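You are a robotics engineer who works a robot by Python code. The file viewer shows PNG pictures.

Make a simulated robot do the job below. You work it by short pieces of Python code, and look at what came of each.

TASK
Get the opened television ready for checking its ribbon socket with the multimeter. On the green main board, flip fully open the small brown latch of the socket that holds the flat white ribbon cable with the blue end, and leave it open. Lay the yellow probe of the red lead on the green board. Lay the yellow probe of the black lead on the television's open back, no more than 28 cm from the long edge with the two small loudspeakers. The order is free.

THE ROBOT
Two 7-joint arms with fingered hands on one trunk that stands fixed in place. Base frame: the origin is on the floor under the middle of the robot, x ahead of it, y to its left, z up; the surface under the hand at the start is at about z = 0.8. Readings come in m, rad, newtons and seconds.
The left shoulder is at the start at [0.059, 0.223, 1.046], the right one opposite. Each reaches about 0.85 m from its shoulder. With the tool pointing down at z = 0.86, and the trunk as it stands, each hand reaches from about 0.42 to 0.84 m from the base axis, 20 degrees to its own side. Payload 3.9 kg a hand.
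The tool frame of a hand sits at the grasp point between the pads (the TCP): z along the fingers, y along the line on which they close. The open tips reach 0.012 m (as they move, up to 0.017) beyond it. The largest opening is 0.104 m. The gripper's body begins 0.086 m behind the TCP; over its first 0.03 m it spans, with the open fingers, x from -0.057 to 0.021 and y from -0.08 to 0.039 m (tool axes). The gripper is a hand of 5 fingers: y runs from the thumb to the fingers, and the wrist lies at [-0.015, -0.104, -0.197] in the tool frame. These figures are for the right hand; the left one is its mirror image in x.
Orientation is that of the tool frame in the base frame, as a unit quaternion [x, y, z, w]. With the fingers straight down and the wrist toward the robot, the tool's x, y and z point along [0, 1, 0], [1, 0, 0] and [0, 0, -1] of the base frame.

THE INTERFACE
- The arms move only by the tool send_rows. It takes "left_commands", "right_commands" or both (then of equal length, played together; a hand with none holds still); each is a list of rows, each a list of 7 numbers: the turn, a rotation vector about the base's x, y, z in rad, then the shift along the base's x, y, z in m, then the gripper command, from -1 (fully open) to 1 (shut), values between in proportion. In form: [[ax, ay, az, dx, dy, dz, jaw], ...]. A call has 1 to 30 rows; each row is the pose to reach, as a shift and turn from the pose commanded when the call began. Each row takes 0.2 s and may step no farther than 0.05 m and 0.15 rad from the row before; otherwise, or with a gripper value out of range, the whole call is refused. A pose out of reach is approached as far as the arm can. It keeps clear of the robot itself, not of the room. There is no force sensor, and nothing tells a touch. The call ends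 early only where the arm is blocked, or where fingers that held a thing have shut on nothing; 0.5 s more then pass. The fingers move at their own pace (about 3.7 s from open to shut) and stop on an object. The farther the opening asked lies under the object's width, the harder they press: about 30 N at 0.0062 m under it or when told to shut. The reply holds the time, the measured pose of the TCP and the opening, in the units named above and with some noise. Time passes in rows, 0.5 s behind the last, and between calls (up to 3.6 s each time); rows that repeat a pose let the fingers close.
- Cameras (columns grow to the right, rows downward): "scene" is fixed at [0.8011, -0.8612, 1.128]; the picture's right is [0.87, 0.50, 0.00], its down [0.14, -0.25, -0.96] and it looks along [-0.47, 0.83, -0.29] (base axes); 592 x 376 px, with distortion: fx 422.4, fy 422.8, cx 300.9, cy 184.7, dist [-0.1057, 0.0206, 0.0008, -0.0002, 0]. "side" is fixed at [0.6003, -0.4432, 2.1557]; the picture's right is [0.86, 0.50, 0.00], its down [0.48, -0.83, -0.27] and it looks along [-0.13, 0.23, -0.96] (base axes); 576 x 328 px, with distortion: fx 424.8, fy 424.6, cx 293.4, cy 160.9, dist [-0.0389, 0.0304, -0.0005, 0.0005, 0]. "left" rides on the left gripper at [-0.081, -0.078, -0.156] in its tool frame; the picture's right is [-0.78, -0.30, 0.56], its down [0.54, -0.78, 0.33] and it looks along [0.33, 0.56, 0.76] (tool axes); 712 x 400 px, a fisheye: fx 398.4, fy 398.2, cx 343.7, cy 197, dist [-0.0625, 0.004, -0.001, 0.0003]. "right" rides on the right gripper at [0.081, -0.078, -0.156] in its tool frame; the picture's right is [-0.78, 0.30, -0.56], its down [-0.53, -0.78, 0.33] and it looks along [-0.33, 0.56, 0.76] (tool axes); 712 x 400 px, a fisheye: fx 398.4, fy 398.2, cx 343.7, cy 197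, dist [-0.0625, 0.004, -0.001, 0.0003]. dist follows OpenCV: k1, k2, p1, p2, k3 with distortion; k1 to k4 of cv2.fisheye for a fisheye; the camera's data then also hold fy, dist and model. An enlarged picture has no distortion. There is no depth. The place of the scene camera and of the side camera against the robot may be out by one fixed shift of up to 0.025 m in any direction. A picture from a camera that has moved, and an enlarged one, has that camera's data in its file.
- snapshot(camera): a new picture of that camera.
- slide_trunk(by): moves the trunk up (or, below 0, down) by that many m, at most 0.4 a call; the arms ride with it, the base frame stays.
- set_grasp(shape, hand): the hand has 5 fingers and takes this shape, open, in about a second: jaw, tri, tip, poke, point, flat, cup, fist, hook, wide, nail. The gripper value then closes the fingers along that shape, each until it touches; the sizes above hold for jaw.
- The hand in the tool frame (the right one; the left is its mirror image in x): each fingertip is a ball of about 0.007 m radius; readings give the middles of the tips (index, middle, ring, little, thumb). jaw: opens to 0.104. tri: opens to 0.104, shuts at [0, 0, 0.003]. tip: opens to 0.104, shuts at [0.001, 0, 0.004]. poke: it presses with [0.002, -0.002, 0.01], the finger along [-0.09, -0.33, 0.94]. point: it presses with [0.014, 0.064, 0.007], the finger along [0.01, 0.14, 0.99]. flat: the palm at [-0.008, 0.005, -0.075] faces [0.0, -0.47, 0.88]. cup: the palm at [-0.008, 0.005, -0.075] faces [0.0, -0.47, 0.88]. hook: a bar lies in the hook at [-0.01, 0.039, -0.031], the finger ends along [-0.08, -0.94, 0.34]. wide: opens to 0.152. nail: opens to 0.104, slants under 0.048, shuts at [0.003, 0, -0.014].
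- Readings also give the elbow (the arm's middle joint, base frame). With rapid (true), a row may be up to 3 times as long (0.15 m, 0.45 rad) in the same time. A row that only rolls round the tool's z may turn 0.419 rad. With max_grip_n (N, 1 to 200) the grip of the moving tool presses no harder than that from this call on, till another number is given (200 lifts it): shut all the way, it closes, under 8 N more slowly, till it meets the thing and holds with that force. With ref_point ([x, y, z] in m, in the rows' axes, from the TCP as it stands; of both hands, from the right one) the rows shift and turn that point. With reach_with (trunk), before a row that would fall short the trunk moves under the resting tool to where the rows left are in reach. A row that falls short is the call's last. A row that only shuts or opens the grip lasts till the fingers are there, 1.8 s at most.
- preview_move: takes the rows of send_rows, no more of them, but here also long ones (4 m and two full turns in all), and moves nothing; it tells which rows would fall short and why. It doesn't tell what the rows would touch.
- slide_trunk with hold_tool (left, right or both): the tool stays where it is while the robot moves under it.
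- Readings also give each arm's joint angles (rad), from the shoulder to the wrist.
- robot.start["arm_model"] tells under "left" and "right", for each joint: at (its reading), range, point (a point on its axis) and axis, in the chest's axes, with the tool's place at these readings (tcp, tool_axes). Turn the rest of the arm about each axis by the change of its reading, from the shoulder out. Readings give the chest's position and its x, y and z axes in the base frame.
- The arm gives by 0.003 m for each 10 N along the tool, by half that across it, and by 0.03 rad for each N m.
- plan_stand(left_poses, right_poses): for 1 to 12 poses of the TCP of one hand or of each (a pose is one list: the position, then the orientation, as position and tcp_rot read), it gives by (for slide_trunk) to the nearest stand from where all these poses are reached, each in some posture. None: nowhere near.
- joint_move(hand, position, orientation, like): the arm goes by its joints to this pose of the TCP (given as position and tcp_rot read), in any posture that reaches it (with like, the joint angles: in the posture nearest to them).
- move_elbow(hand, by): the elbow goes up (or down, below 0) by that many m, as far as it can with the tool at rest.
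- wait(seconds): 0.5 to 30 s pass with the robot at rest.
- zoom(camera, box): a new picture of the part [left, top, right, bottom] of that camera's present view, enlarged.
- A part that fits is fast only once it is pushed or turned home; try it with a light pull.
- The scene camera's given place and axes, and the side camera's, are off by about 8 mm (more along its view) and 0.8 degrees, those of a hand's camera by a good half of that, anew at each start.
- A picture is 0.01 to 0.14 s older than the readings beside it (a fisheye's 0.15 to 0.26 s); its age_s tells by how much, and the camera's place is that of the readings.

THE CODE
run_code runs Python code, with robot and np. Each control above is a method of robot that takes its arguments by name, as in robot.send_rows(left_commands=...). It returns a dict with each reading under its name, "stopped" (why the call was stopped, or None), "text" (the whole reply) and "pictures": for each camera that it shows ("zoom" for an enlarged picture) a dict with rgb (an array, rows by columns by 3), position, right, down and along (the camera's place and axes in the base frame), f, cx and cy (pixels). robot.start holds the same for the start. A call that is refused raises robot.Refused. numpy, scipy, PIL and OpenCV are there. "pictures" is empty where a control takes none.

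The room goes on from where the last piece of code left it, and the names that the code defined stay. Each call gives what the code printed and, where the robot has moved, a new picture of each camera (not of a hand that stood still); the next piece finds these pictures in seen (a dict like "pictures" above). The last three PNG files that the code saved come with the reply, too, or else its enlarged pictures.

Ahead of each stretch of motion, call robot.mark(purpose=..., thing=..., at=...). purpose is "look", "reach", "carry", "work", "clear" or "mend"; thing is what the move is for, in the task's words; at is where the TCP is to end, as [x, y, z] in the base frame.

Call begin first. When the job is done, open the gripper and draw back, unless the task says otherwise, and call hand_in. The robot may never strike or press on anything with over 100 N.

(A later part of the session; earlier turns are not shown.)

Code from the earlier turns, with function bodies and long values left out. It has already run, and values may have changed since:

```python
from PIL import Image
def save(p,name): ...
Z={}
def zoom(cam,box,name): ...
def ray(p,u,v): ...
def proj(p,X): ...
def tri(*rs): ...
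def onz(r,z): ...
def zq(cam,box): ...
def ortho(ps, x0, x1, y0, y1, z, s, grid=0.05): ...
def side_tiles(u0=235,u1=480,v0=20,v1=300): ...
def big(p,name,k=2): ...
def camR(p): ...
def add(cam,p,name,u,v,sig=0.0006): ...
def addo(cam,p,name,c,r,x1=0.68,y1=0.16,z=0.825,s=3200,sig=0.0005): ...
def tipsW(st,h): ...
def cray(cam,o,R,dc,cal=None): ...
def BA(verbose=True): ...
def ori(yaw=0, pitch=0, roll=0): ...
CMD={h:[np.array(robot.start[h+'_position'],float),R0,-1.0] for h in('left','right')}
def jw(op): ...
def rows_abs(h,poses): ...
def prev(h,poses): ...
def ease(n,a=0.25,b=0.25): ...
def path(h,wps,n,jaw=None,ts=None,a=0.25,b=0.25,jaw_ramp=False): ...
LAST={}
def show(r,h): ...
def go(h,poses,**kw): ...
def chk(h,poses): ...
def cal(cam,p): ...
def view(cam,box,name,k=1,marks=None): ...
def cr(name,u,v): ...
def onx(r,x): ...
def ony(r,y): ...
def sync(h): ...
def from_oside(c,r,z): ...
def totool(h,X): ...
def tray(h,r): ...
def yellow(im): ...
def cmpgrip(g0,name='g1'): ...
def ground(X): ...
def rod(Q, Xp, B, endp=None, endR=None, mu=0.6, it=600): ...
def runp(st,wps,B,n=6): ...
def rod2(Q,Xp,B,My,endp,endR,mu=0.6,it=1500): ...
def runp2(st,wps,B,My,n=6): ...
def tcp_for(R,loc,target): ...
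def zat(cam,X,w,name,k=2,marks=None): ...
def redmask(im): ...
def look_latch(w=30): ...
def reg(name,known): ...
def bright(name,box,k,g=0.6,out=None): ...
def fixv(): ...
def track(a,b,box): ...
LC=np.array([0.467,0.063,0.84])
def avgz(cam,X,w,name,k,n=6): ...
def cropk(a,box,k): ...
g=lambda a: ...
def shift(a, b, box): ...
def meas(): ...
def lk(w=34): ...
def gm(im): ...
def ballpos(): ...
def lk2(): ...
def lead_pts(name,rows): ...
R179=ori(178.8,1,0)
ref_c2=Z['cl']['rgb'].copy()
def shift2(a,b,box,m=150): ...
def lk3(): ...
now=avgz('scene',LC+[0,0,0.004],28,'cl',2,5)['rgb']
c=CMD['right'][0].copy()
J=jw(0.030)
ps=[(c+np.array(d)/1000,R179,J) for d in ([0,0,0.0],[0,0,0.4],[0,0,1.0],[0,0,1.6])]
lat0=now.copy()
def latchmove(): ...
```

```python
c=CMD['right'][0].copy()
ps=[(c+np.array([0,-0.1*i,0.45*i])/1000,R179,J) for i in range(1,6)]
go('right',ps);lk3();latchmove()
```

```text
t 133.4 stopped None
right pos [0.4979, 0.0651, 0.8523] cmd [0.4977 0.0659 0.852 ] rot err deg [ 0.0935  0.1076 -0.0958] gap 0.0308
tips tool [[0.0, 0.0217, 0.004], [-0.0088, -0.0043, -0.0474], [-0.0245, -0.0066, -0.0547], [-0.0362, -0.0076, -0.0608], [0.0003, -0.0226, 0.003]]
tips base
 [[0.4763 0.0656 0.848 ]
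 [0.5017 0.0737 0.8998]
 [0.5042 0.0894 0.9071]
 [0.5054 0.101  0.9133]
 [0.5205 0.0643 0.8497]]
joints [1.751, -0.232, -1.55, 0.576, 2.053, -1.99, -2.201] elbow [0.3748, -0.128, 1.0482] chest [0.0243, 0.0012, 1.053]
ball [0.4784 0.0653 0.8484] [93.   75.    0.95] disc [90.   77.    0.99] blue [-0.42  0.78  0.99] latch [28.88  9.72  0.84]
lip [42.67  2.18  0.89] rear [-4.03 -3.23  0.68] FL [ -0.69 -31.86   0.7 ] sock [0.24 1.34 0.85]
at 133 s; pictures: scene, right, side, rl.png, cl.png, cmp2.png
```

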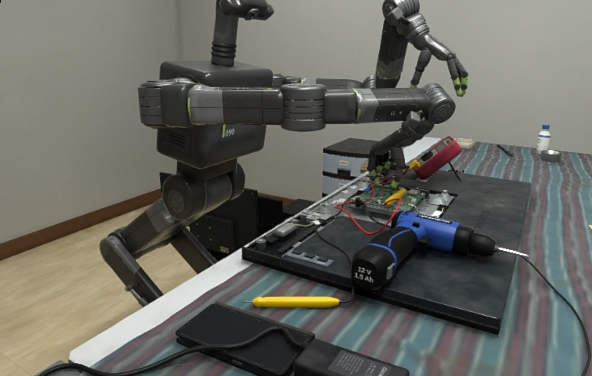

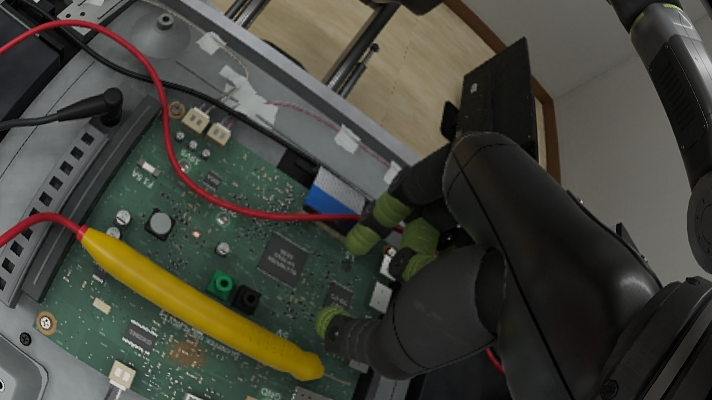

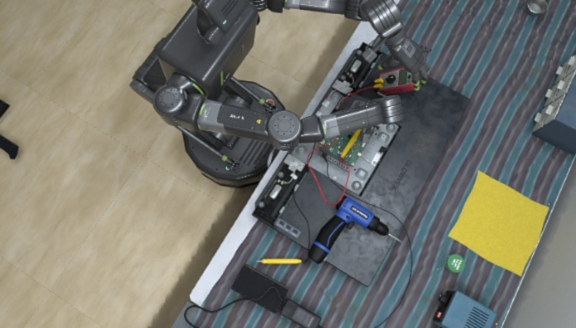

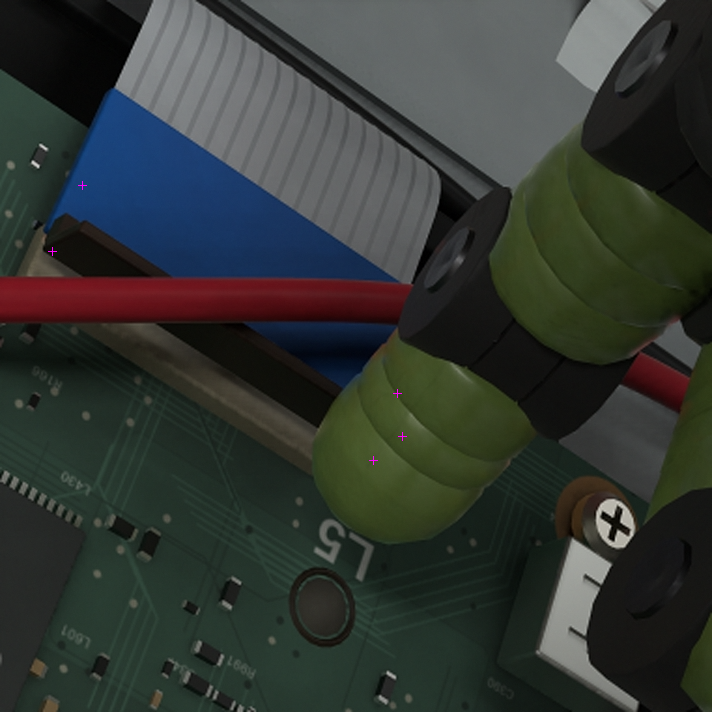

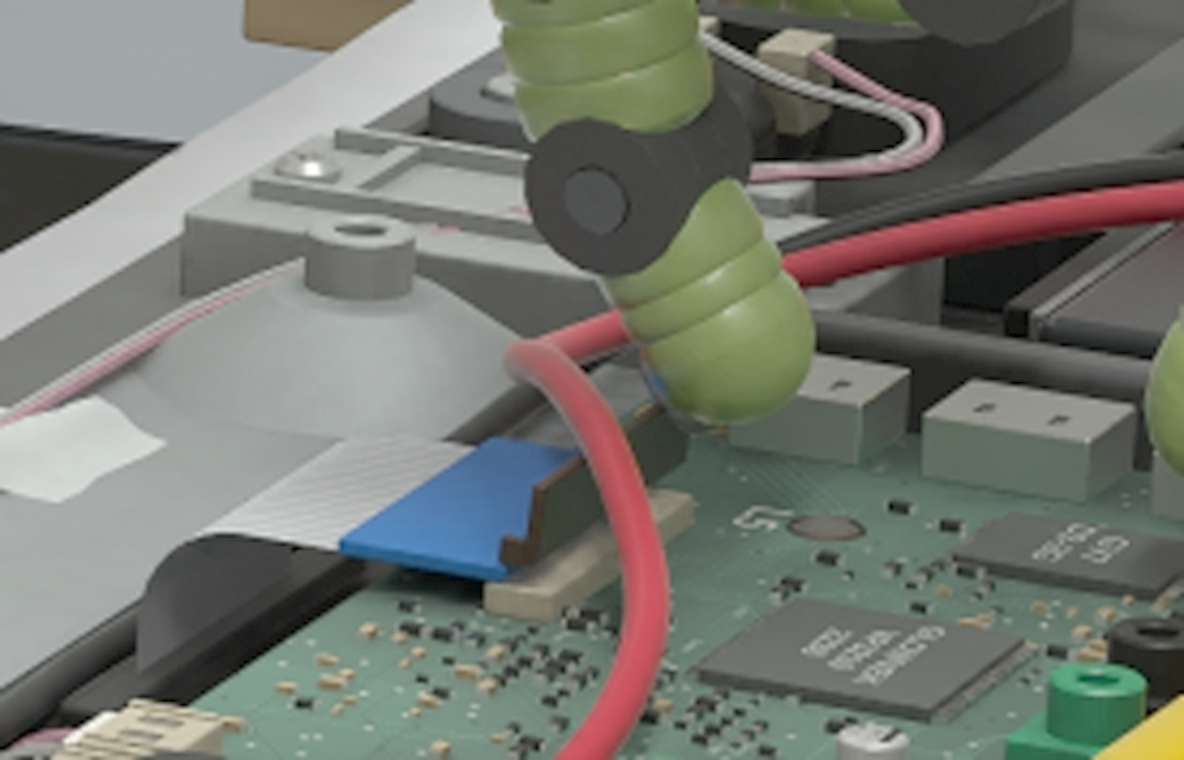

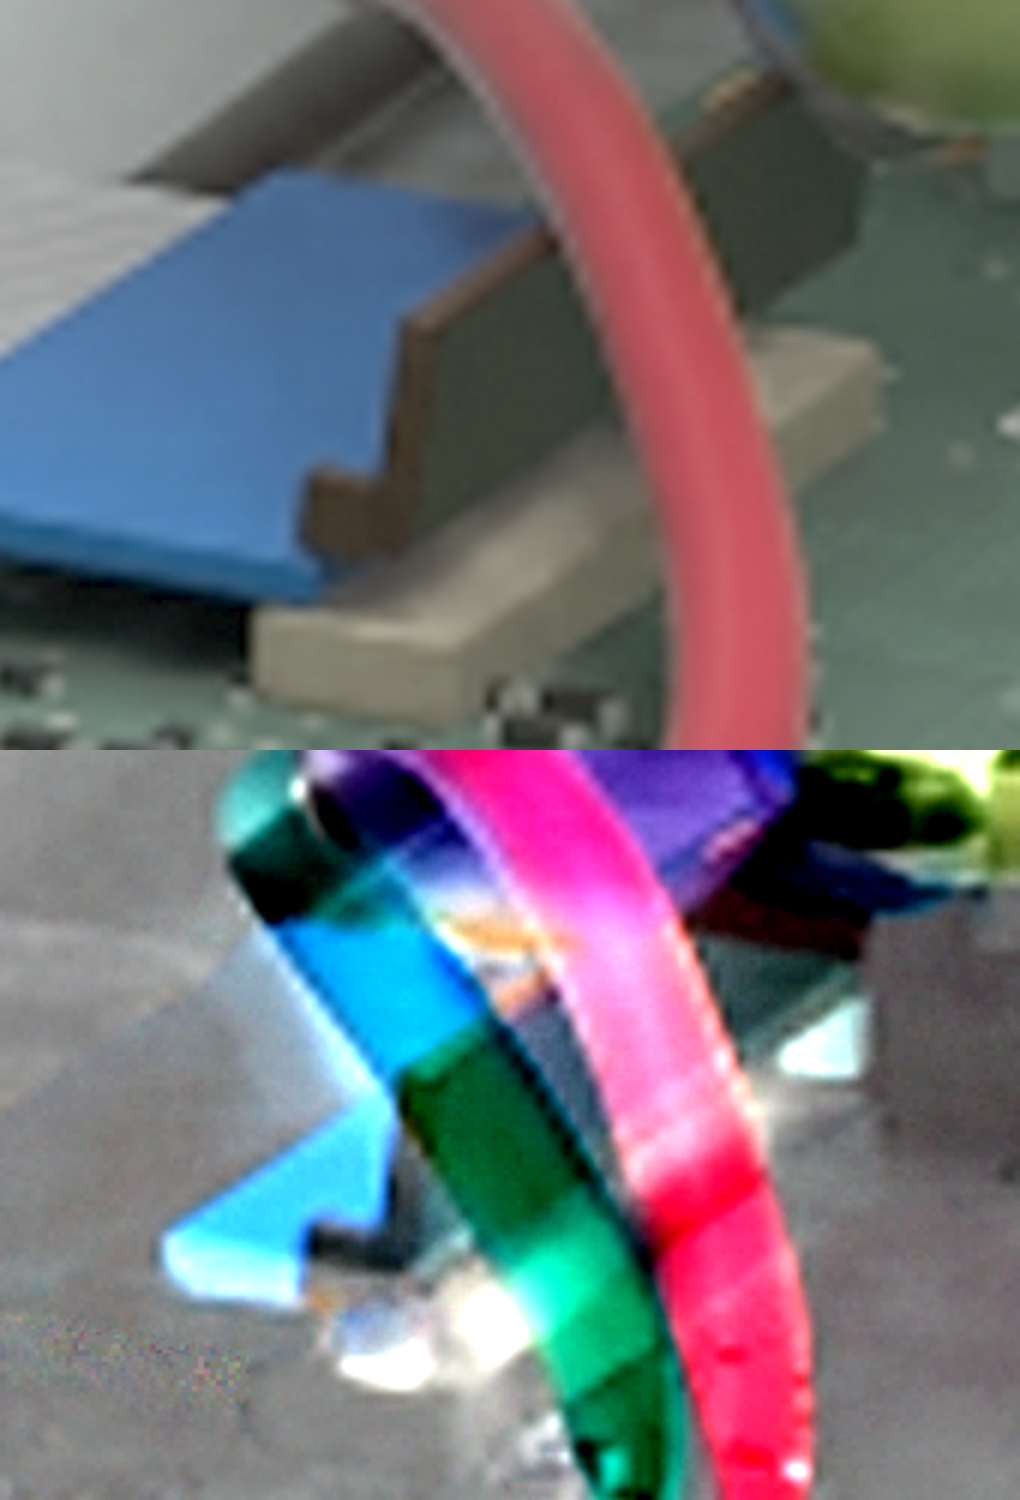

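```python
open1=Z['cl']['rgb'].copy()
c=CMD['right'][0].copy()
tipl=np.array([0,0.0217,0.004]);tipw=c+R179.apply(tipl)
Rn=ori(174,2,0);tg=tipw+[0.0005,0,0.009]-Rn.apply(tipl)
robot.mark(purpose='clear',thing='brown latch of the ribbon socket',at=tg.tolist())
go('right',path('right',[(tg,Rn)],4))
b=avgz('scene',LC+[0,0,0.004],28,'cl',2,6)['rgb'];open2=b.copy()
print('lip',shift(open1,b,(520,470,565,510)),'ear',shift(open1,b,(490,525,545,572)))
bright('cl',[440,380,720,630],4,g=0.5)
```

```text
t 134.7 stopped None
right pos [0.4989, 0.0633, 0.8613] cmd [0.498  0.0641 0.8613] rot err deg [-0.1397 -0.0214 -0.0024] gap 0.0312
tips tool [[-0.0001, 0.0218, 0.0042], [-0.0088, -0.0043, -0.0474], [-0.0245, -0.0066, -0.0547], [-0.0362, -0.0076, -0.0608], [0.0003, -0.0226, 0.003]]
tips base
 [[0.4774 0.0657 0.8563]
 [0.5024 0.0719 0.9088]
 [0.5061 0.0873 0.9161]
 [0.5081 0.0989 0.9222]
 [0.5214 0.0606 0.8591]]
joints [1.785, -0.173, -1.581, 0.677, 2.128, -1.923, -2.087] elbow [0.3809, -0.1458, 1.059] chest [0.0238, 0.0005, 1.0509]
lip [-0.08 -0.18  1.  ] ear [ 0.04 -0.1   1.  ]
at 135 s; pictures: scene, right, side, cl.png, cl_b.png
```

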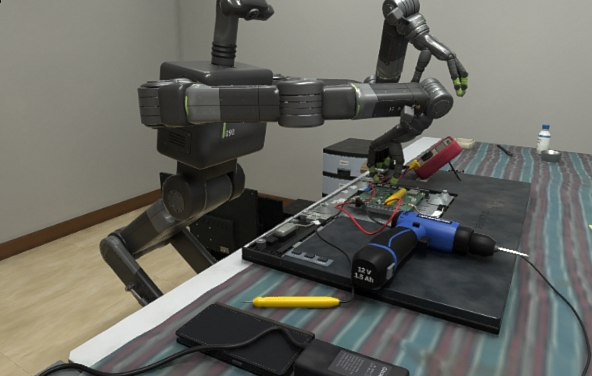

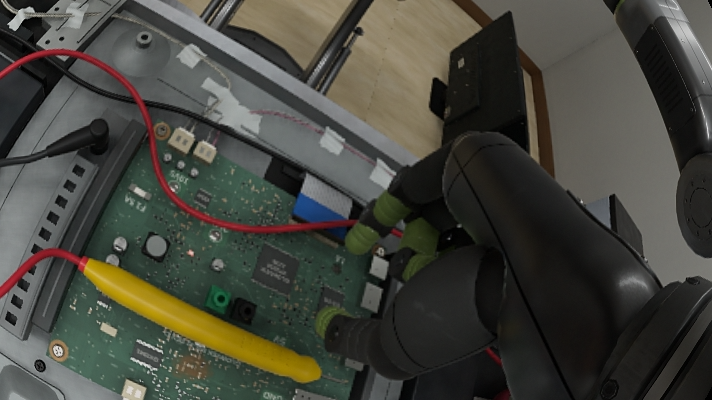

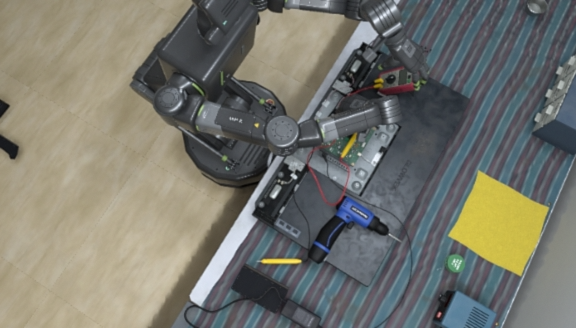

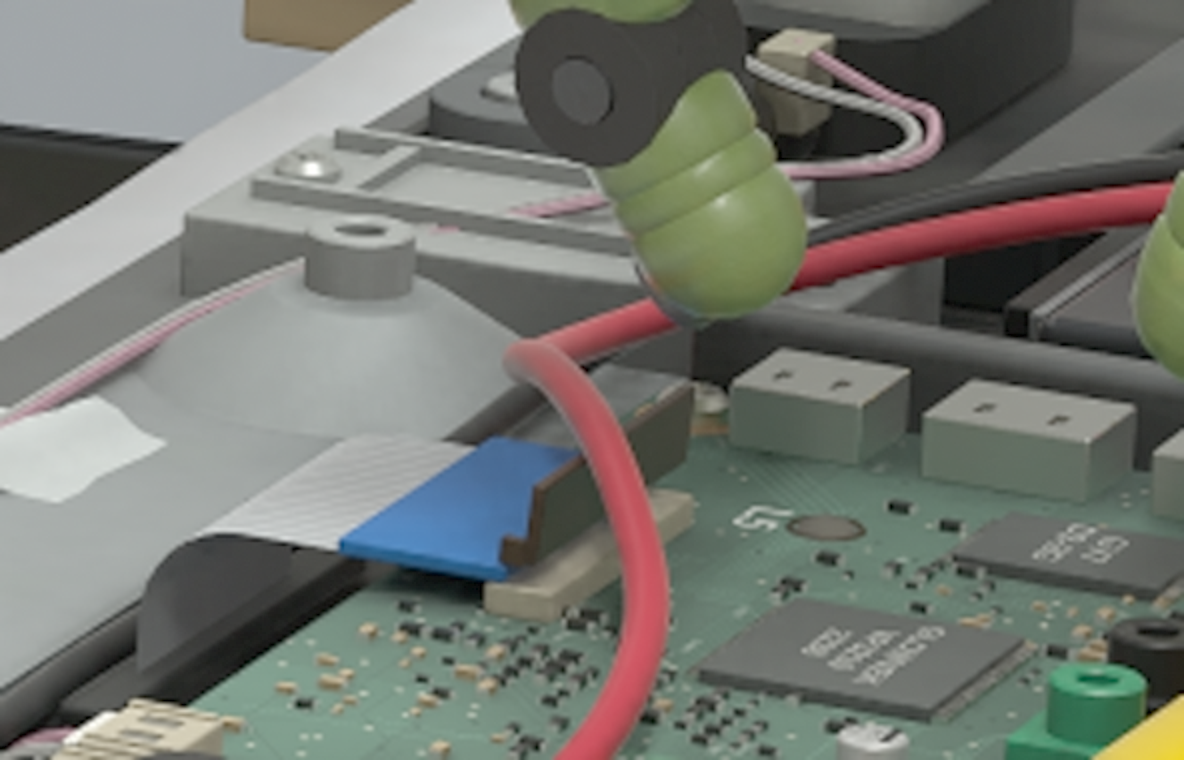

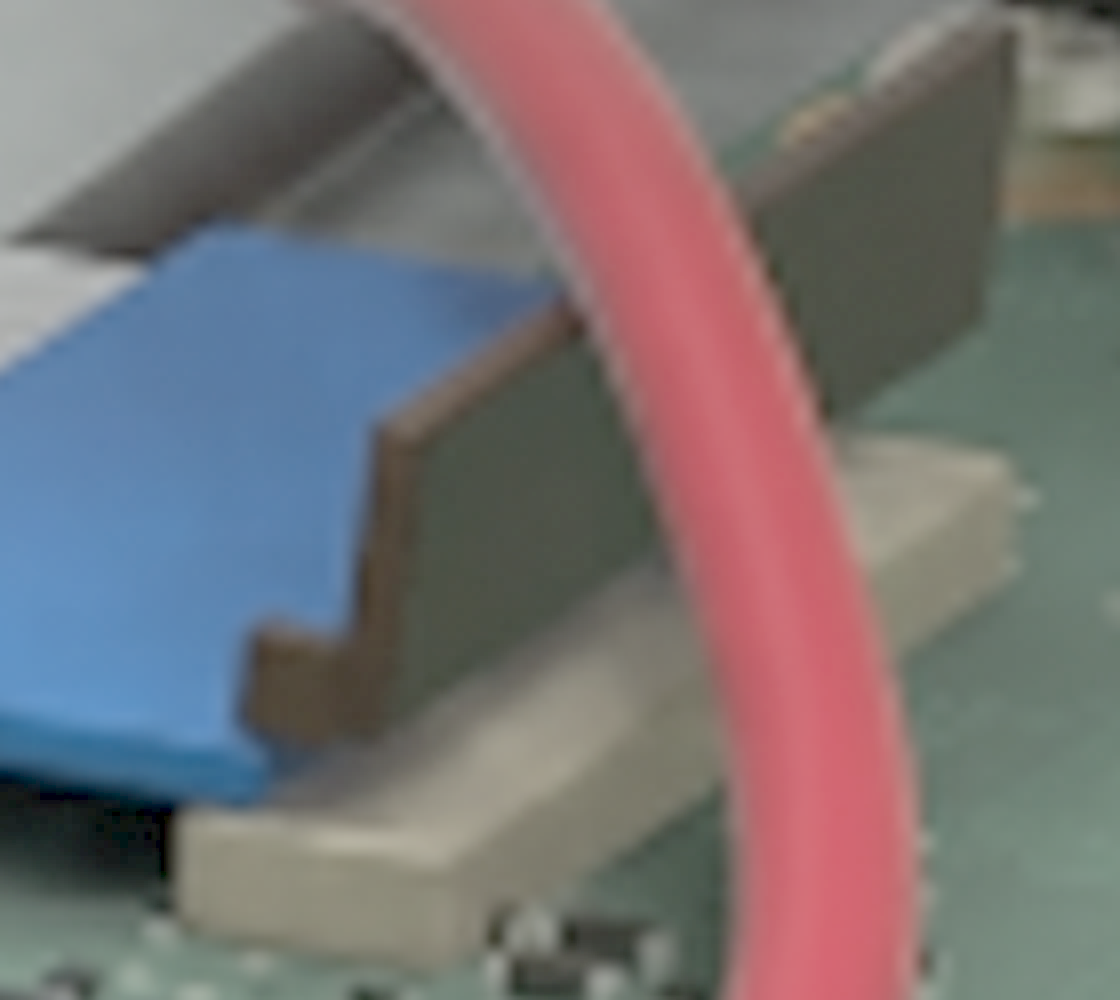

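```python
def ony(r,y): o,d=r;return o+d*(y-o[1])/d[1]
im=open2.astype(float)
# inner edge of the plate's end face against the blue
pts=[]
for v in range(492,536,2):
    row=im[v,515:545,2]-im[v,515:545,0];h=(row[:5].mean()+row.min())/2
    i=np.where(row<h)[0][0];pts.append((515+i-1+(row[i-1]-h)/(row[i-1]-row[i]),v))
P=np.array([ony(cr('cl',u,v),0.0362) for u,v in pts]);k=np.polyfit(P[:,2],P[:,0],1)[0]
print('angle',90+np.degrees(np.arctan(k)))
for nm,(u,v) in dict(lip_out=(440+425/4,380+442/4),lip_in=(440+378/4,380+425/4),heel=(440+385/4,380+755/4),earTop=(440+255/4,380+625/4)).items(): print(nm,ony(cr('cl',u,v),0.0362))
print(ony(cr('cl',458,541),0.0362),ony(cr('cl',536,553),0.0362))
a=ony(cr('cl',440+1018/4,380+30/4),0.070);b_=ony(cr('cl',440+987/4,380+325/4),0.070);print(a,b_,90+np.degrees(np.arctan2(a[0]-b_[0],a[2]-b_[2])))
```

```text
angle 94.4826848135758
lip_out [0.4731 0.0362 0.8424]
lip_in [0.4721 0.0362 0.8426]
heel [0.4726 0.0362 0.8355]
earTop [0.4696 0.0362 0.8379]
[0.4656 0.0362 0.8368] [0.4725 0.0362 0.8369]
[0.4735 0.07   0.8425] [0.4732 0.07   0.8359] 92.86474008359528
at 135 s; pictures: none, as the robot has not moved
```

```python
c=CMD['right'][0].copy()
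tg=c+[-0.0118,0.0035,-0.0088]
robot.mark(purpose='work',thing='brown latch of the ribbon socket',at=(tg+[0.004,0,0]).tolist())
def ang():
    im=avgz('scene',LC+[0,0,0.004],28,'cl',2,4)['rgb'];b=im
    d=shift2(ref_c2,b,(560,200,700,320));o,v=cr('cl',640+d[0],268+d[1]);t=tipsW(LAST,'right')[0]
    print('ball',o+v*(t[1]-o[1])/v[1],d,'lip',shift(open2,b,(520,470,565,510)),'ear',shift(open2,b,(490,525,545,572)),'blue',shift(open2,b,(320,515,400,570)))
go('right',path('right',[(c+[-0.0105,0.003,-0.0015],Rn),(tg,Rn)],7));ang();zat('right',LC,110,'rl',1);
```

```text
t 136.4 stopped None
right pos [0.4881, 0.0674, 0.8523] cmd [0.4862 0.0676 0.8525] rot err deg [-0.0517  0.0552 -0.1629] gap 0.0312
tips tool [[-0.0001, 0.0218, 0.0042], [-0.0088, -0.0043, -0.0474], [-0.0245, -0.0066, -0.0547], [-0.0362, -0.0076, -0.0608], [0.0003, -0.0226, 0.003]]
tips base
 [[0.4666 0.0698 0.8474]
 [0.4917 0.0759 0.8998]
 [0.4954 0.0913 0.9072]
 [0.4975 0.1029 0.9133]
 [0.5106 0.0647 0.8501]]
joints [1.765, -0.145, -1.573, 0.764, 2.124, -1.885, -2.035] elbow [0.3796, -0.1542, 1.0515] chest [0.0238, 0.0004, 1.0509]
ball [0.4655 0.0698 0.8486] [-33.    38.     0.97] lip [ 0.17 -0.57  1.  ] ear [-0.02 -0.3   1.  ] blue [-0.13 -0.04  1.  ]
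at 136 s; pictures: scene, right, side, cl.png, rl.png
```

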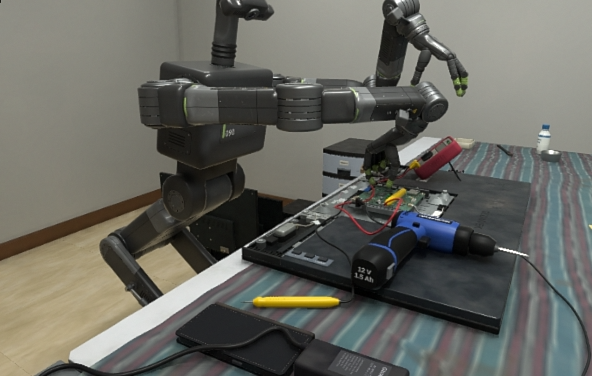

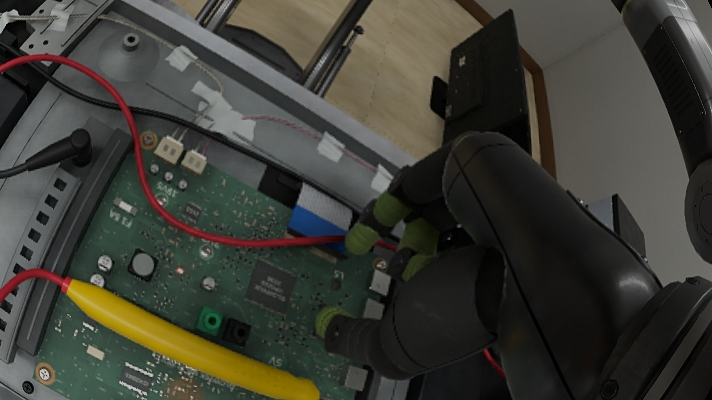

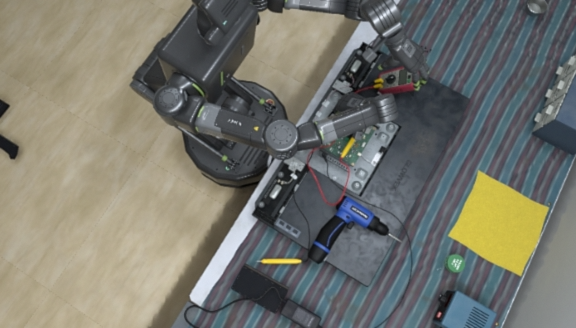

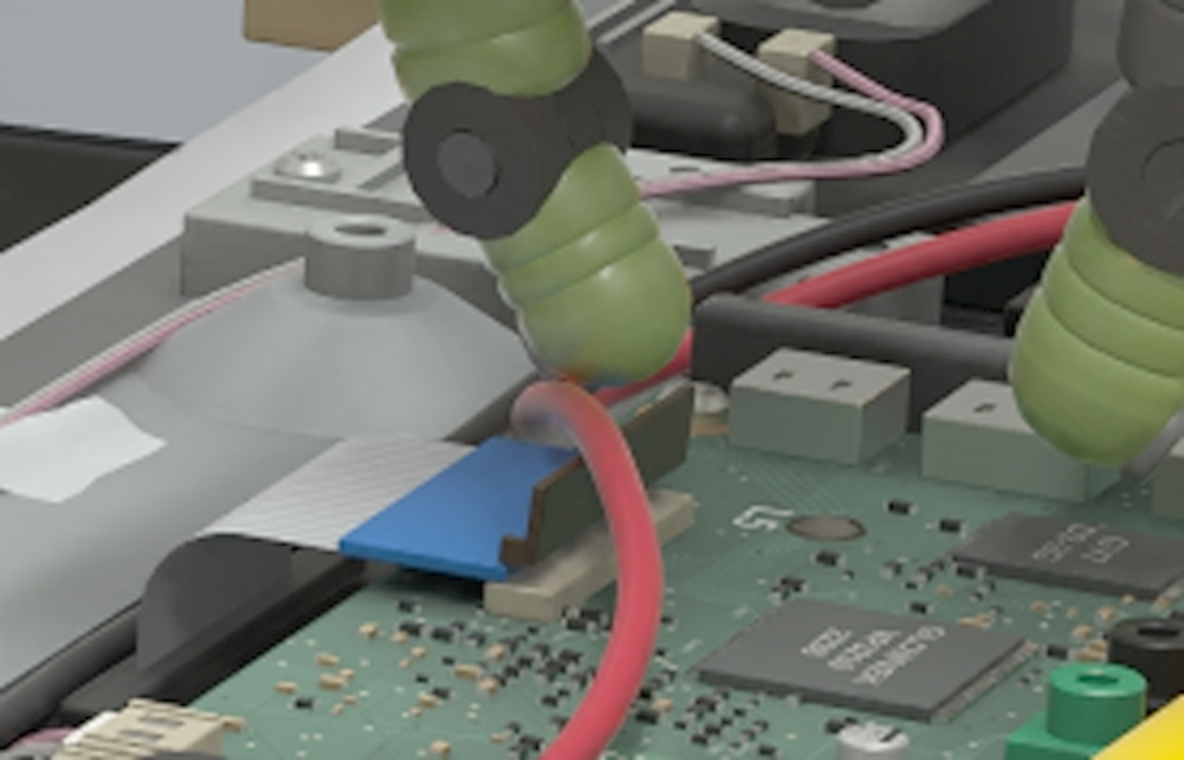

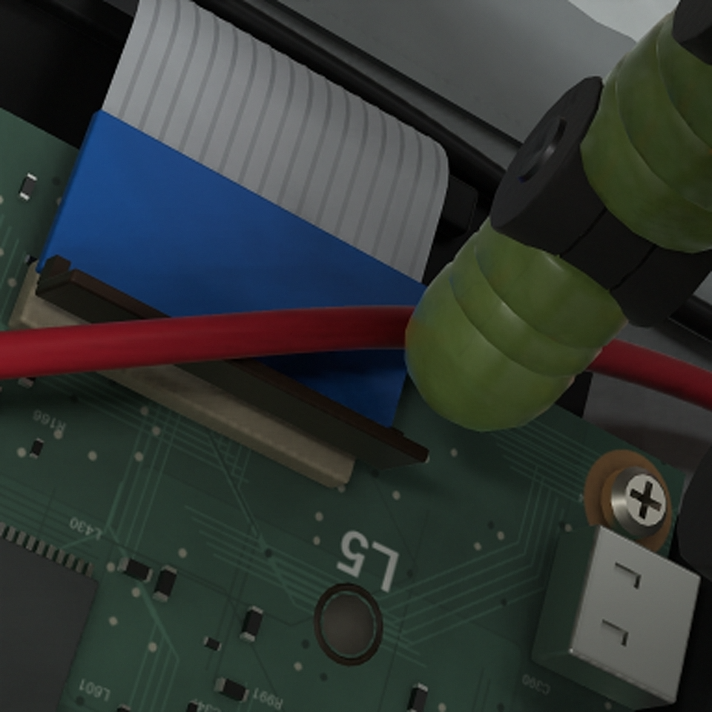

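```python
c=CMD['right'][0].copy()
ps=[(c+np.array(d)/1000,Rn,J) for d in ([1,-0.5,-0.9],[2.2,-1,-1.7],[3.4,-1.2,-2.0],[4.5,-1.2,-2.0])]
go('right',ps);ang();zat('right',LC,110,'rl',1);
```

```text
t 138.1 stopped None
right pos [0.4914, 0.0674, 0.8494] cmd [0.4907 0.0664 0.8505] rot err deg [-0.1312  0.1405 -0.0026] gap 0.0306
tips tool [[-0.0019, 0.0241, 0.004], [-0.0088, -0.0043, -0.0474], [-0.0245, -0.0066, -0.0547], [-0.0362, -0.0076, -0.0608], [0.0003, -0.0226, 0.003]]
tips base
 [[0.4678 0.0718 0.8446]
 [0.4951 0.076  0.8969]
 [0.4988 0.0914 0.9042]
 [0.5008 0.103  0.9103]
 [0.5139 0.0647 0.8471]]
joints [1.759, -0.162, -1.574, 0.721, 2.114, -1.897, -2.061] elbow [0.3795, -0.1489, 1.0496] chest [0.0223, 0.002, 1.0522]
ball [0.4678 0.0718 0.8451] [-1.   75.    0.91] lip [ 0.24 -0.11  0.99] ear [ 0.13 -0.41  1.  ] blue [-0.11 -0.02  1.  ]
at 138 s; pictures: scene, right, side, cl.png, rl.png
```

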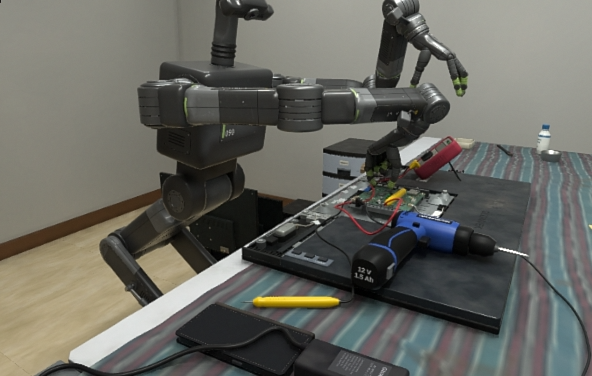

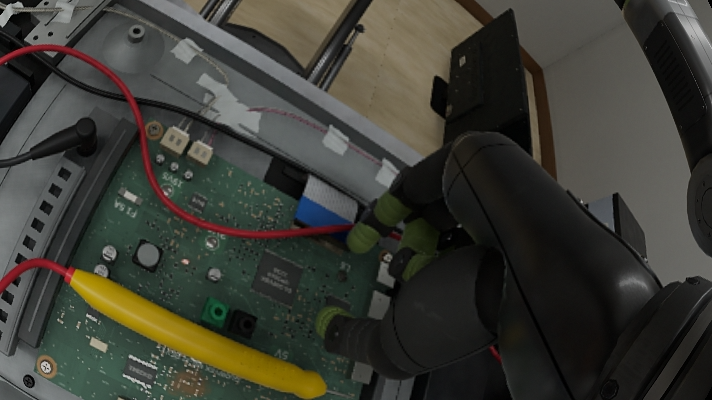

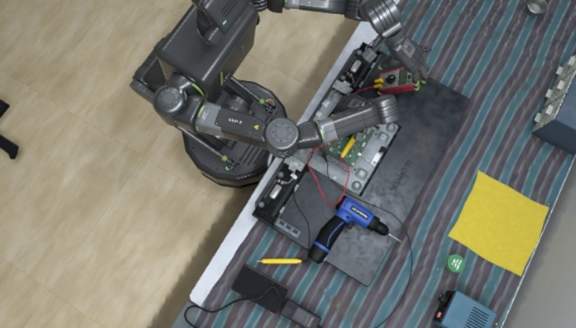

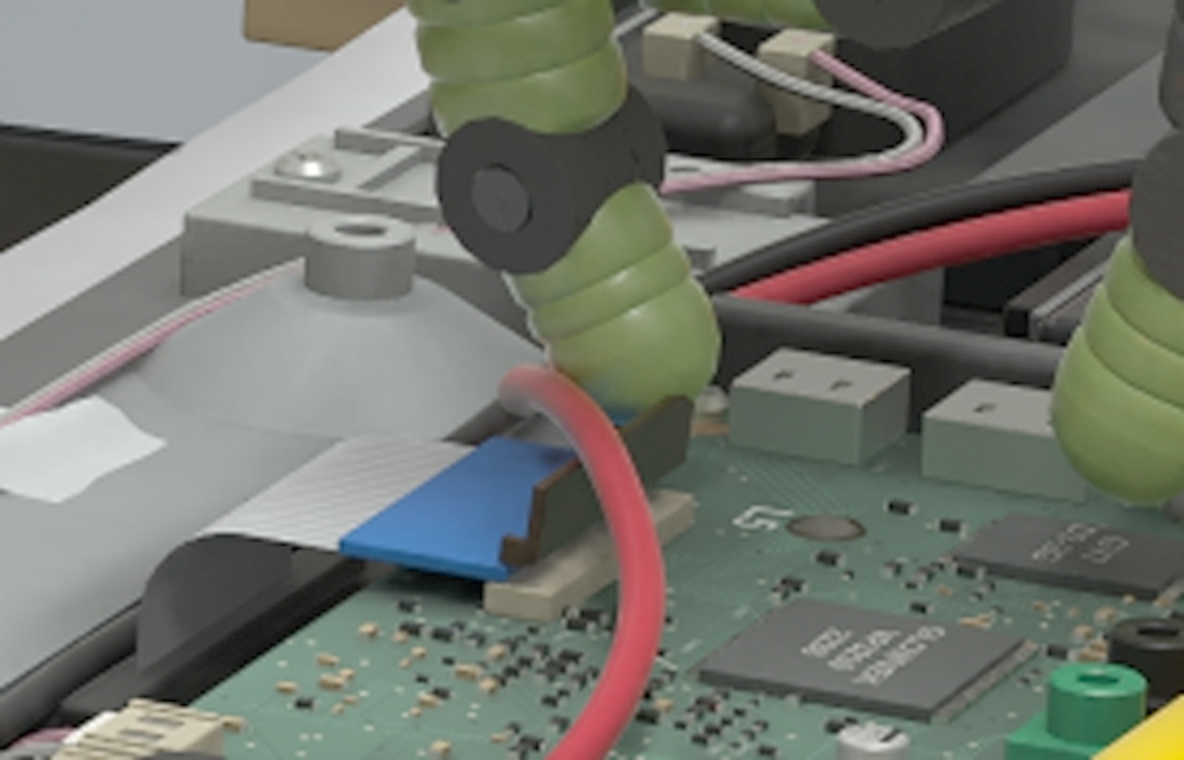

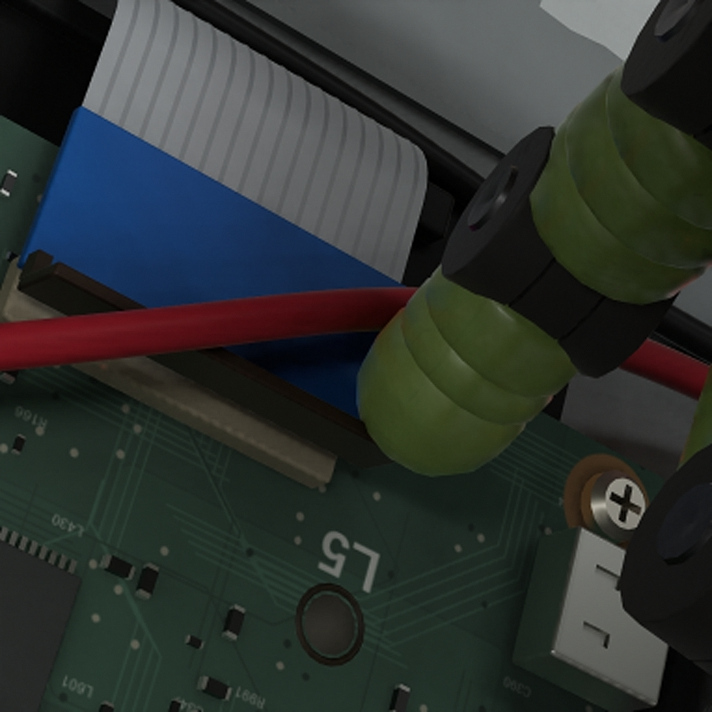

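```python
c=CMD['right'][0].copy()
ps=[(c+np.array(d)/1000,Rn,J) for d in ([1,-0.5,0],[2.0,-1.0,0])]
go('right',ps);ang()
```

```text
t 139.0 stopped None
right pos [0.4917, 0.0661, 0.85] cmd [0.4927 0.0654 0.8505] rot err deg [0.0306 0.132  0.0003] gap 0.0289
tips tool [[0.0003, 0.0239, 0.0051], [-0.0088, -0.0043, -0.0474], [-0.0245, -0.0066, -0.0547], [-0.0362, -0.0076, -0.0608], [0.0003, -0.0226, 0.003]]
tips base
 [[0.4681 0.0683 0.8441]
 [0.4954 0.0746 0.8975]
 [0.499  0.0899 0.9049]
 [0.5011 0.1015 0.911 ]
 [0.5142 0.0634 0.8477]]
joints [1.761, -0.166, -1.573, 0.707, 2.112, -1.904, -2.07] elbow [0.3803, -0.1523, 1.0508] chest [0.0221, 0.0022, 1.0522]
ball [0.4699 0.0683 0.8466] [ 9.  72.   0.9] lip [ 0.69 -0.82  0.99] ear [ 0.07 -0.35  1.  ] blue [-0.09 -0.02  1.  ]
at 139 s; pictures: scene, side, cl.png
```

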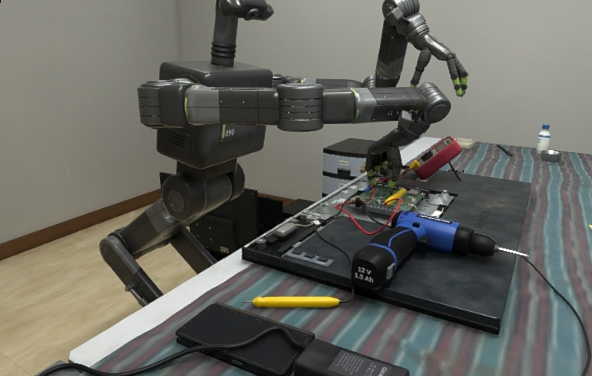

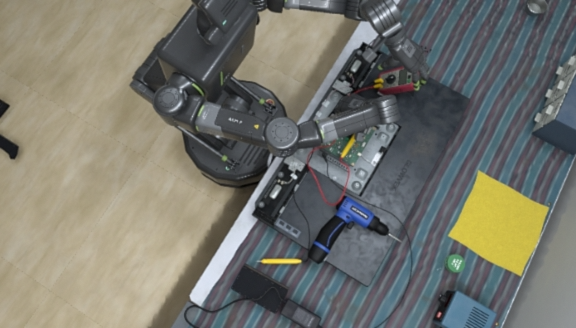

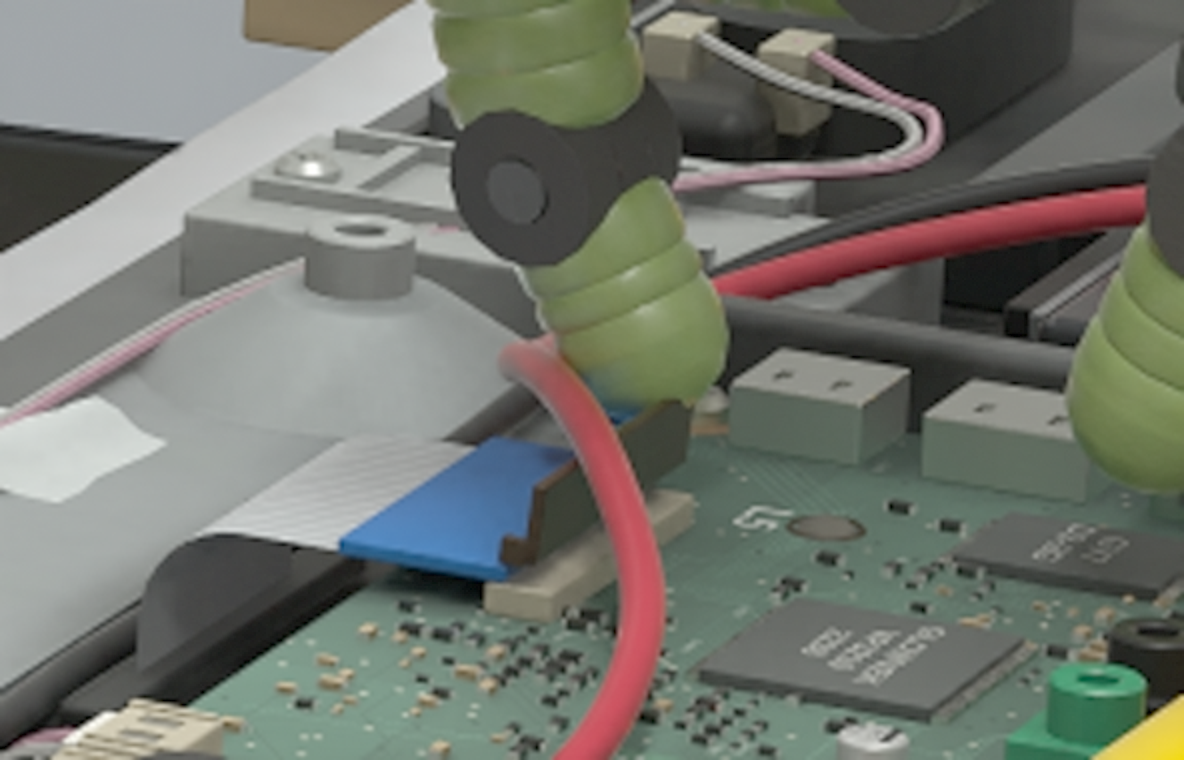

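```python
zat('side',np.array([0.54,-0.29,0.82]),170,'s1',2)
zat('scene',np.array([0.54,-0.29,0.83]),220,'s2',2);
```

```text
at 139 s; pictures: s1.png, s2.png
```

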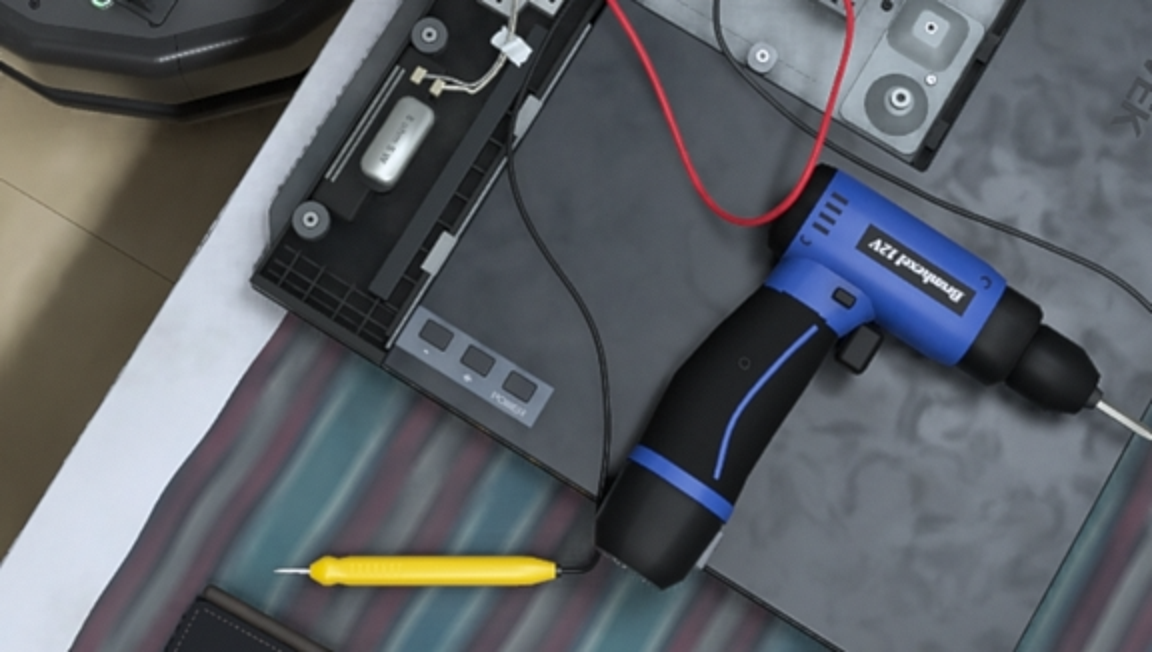

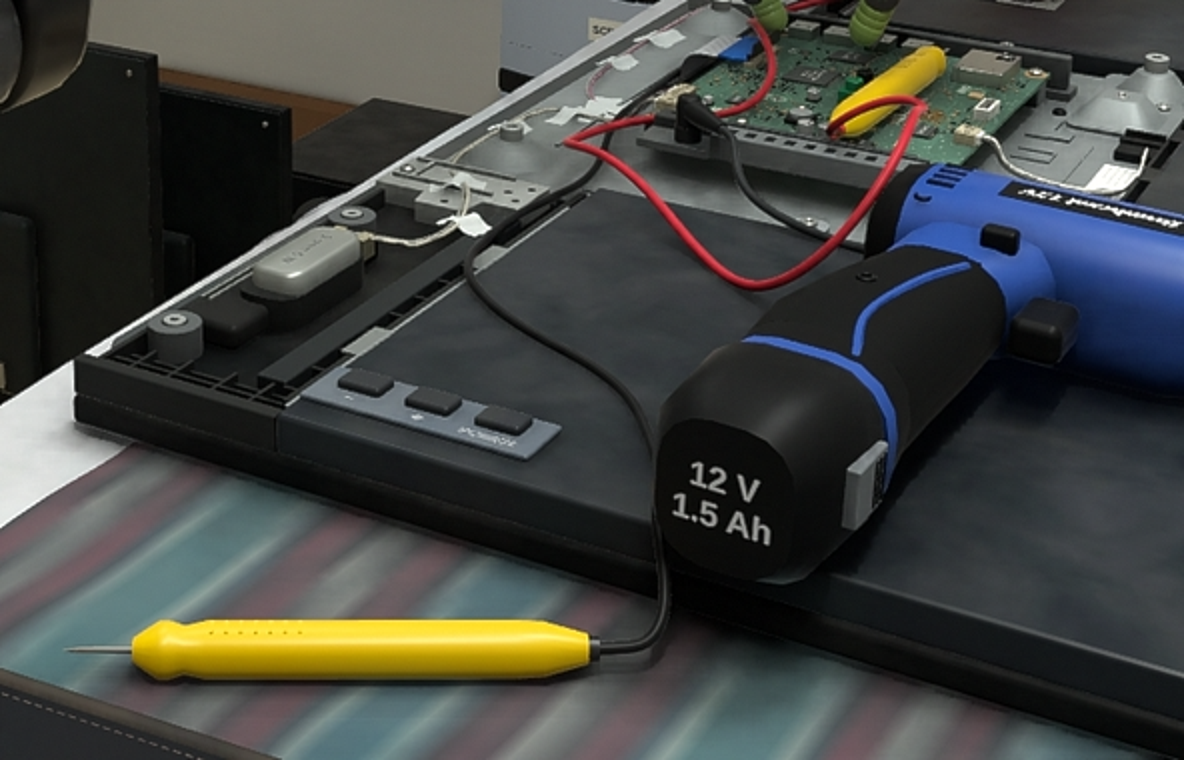

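```python
T=[cal('side',p) for p in side_tiles(230,420,120,300)]
im=ortho(T,0.36,0.72,-0.50,-0.02,0.828,2400)
Image.fromarray(im).save('ortho.png')
# black lead 3D
LSb=[(512,130),(511,180),(528,228),(560,275),(590,320),(604,370),(608,420),(605,470),(600,505),(598,550),(588,568),(565,570)]
cs=np.array([(530,210),(490,235),(472,260),(473,285),(500,315),(560,348),(610,380),(640,415),(653,460),(656,510),(665,570),(666,610),(655,637),(635,646),(600,647)],float)
tt=np.linspace(0,len(cs)-1,300);cs=np.stack([np.interp(tt,range(len(cs)),cs[:,i]) for i in (0,1)],1)
BL=[]
for u,v in LSb:
    best=min((tri(cr('s1',u,v),cr('s2',a,b)) for a,b in cs),key=lambda t:t[1][0]);print(best[0],round(best[1][0]*1000,2));BL.append(best[0])
for nm,a,b in (('back',(556,570),(590,647)),('nose',(310,571),(132,650)),('tip',(275,571),(66,650))): print(nm,tri(cr('s1',*a),cr('s2',*b)))
cs=np.array([(567,143),(620,172),(660,210),(700,255),(735,282),(770,285),(820,255),(860,212),(890,172),(912,130),(920,105)],float)
tt=np.linspace(0,len(cs)-1,300);cs=np.stack([np.interp(tt,range(len(cs)),cs[:,i]) for i in (0,1)],1)
for u,v in [(612,5),(645,60),(675,130),(705,195),(750,222),(795,197),(825,130),(845,60)]:
    best=min((tri(cr('s1',u,v),cr('s2',a,b)) for a,b in cs),key=lambda t:t[1][0]);print('red',best[0],round(best[1][0]*1000,2))
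for uv in [(597,515),(598,548),(630,457),(668,385),(765,290),(768,250),(822,165)]: print('drill',onz(cr('s1',*uv),0.855))
```

```text
[ 0.4608 -0.2195  0.827 ] 0.38
[ 0.4742 -0.2441  0.8352] 0.0
[ 0.4968 -0.2654  0.8636] 0.12
[ 0.5205 -0.273   0.8284] 0.1
[ 0.5452 -0.2852  0.8273] 0.01
[ 0.5641 -0.3037  0.8279] 0.0
[ 0.5783 -0.324   0.8219] 0.01
[ 0.589  -0.3428  0.7779] 0.0
[ 0.596  -0.3634  0.8297] 0.02
[ 0.6061 -0.3819  0.8084] 0.01
[ 0.6062 -0.3921  0.8079] 0.01
[ 0.5966 -0.3988  0.8067] 0.06
back (array([ 0.5929, -0.401 ,  0.8067]), [0.0003061134696414327, 0.000306113469641342])
nose (array([ 0.4853, -0.4646,  0.8067]), [0.00024151715799316105, 0.00024151715799315386])
tip (array([ 0.4699, -0.4736,  0.8068]), [0.00014340391962006096, 0.00014340391961999808])
red [ 0.4738 -0.1384  0.8429] 0.09
red [ 0.5027 -0.1542  0.8373] 0.09
red [ 0.5342 -0.1768  0.8282] 0.1
red [ 0.5646 -0.1998  0.8326] 0.01
red [ 0.5918 -0.2049  0.8562] 0.08
red [ 0.6052 -0.187   0.8794] 0.06
red [ 0.6018 -0.1508  0.8849] 0.01
red [ 0.5929 -0.1124  0.878 ] 0.42
drill [ 0.5972 -0.3702  0.855 ]
drill [ 0.6055 -0.3837  0.855 ]
drill [ 0.5973 -0.3375  0.855 ]
drill [ 0.5961 -0.2972  0.855 ]
drill [ 0.6149 -0.2311  0.855 ]
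drill [ 0.6065 -0.2126  0.855 ]
drill [ 0.6092 -0.1604  0.855 ]
at 139 s; pictures: ortho.png
```

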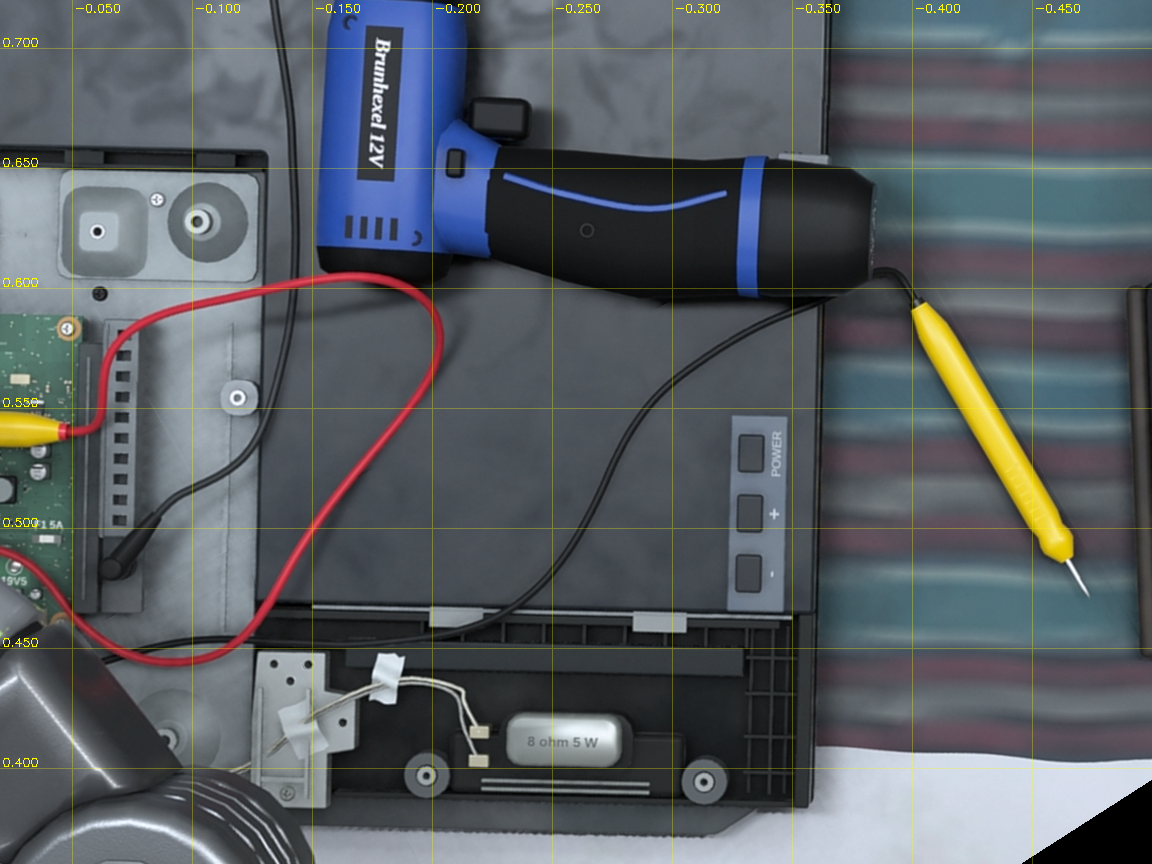

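```python
c=CMD['right'][0].copy()
R119=ori(120.3,-2,0)
hov=np.array([0.539,-0.4335,0.875])
wp=[(c+[-0.003,0.0005,0.006],Rn),(c+[-0.003,-0.003,0.035],ori(168,2,0)),(np.array([0.495,-0.08,0.945]),ori(148,0,0)),(np.array([0.52,-0.33,0.94]),ori(125,-2,0)),(hov,R119)]
ps=path('right',wp,24,ts=[0,0.035,0.15,0.42,0.78,1],a=0.3,b=0.25)
chk('right',ps);prev('right',ps)
for p in ps[:8]: print(p[0]-c)
print([ (k,Z[k]['rgb'].shape,Z[k].get('cam')) for k in ('s4','s5','s6','s7','s8','s9','s10','l1','l2','l3','l4')])
```

```text
max step 0.0433979833625669 0.07466811314100019
every row is in reach
right fingertips at the last pose, as now bent (base frame): [[0.528, -0.413, 0.87], [0.551, -0.434, 0.921], [0.566, -0.429, 0.929], [0.576, -0.424, 0.935], [0.552, -0.453, 0.87]]
[-0.0004  0.0001  0.0006]
[-0.0018  0.0003  0.0026]
[-0.003   0.0005  0.0062]
[-0.003   0.0002  0.0125]
[-0.003  -0.0008  0.022 ]
[-0.003  -0.0027  0.0335]
[-0.0028 -0.0117  0.0471]
[-0.002  -0.037   0.0638]
[('s4', (326, 576, 3), None), ('s5', (326, 576, 3), None), ('s6', (326, 576, 3), None), ('s7', (652, 1152, 3), 'side'), ('s8', (652, 1152, 3), 'side'), ('s9', (652, 1152, 3), 'side'), ('s10', (652, 1152, 3), 'side'), ('l1', (712, 712, 3), None), ('l2', (712, 712, 3), None), ('l3', (712, 712, 3), None), ('l4', (712, 712, 3), 'left')]
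at 139 s; pictures: scene, side
```

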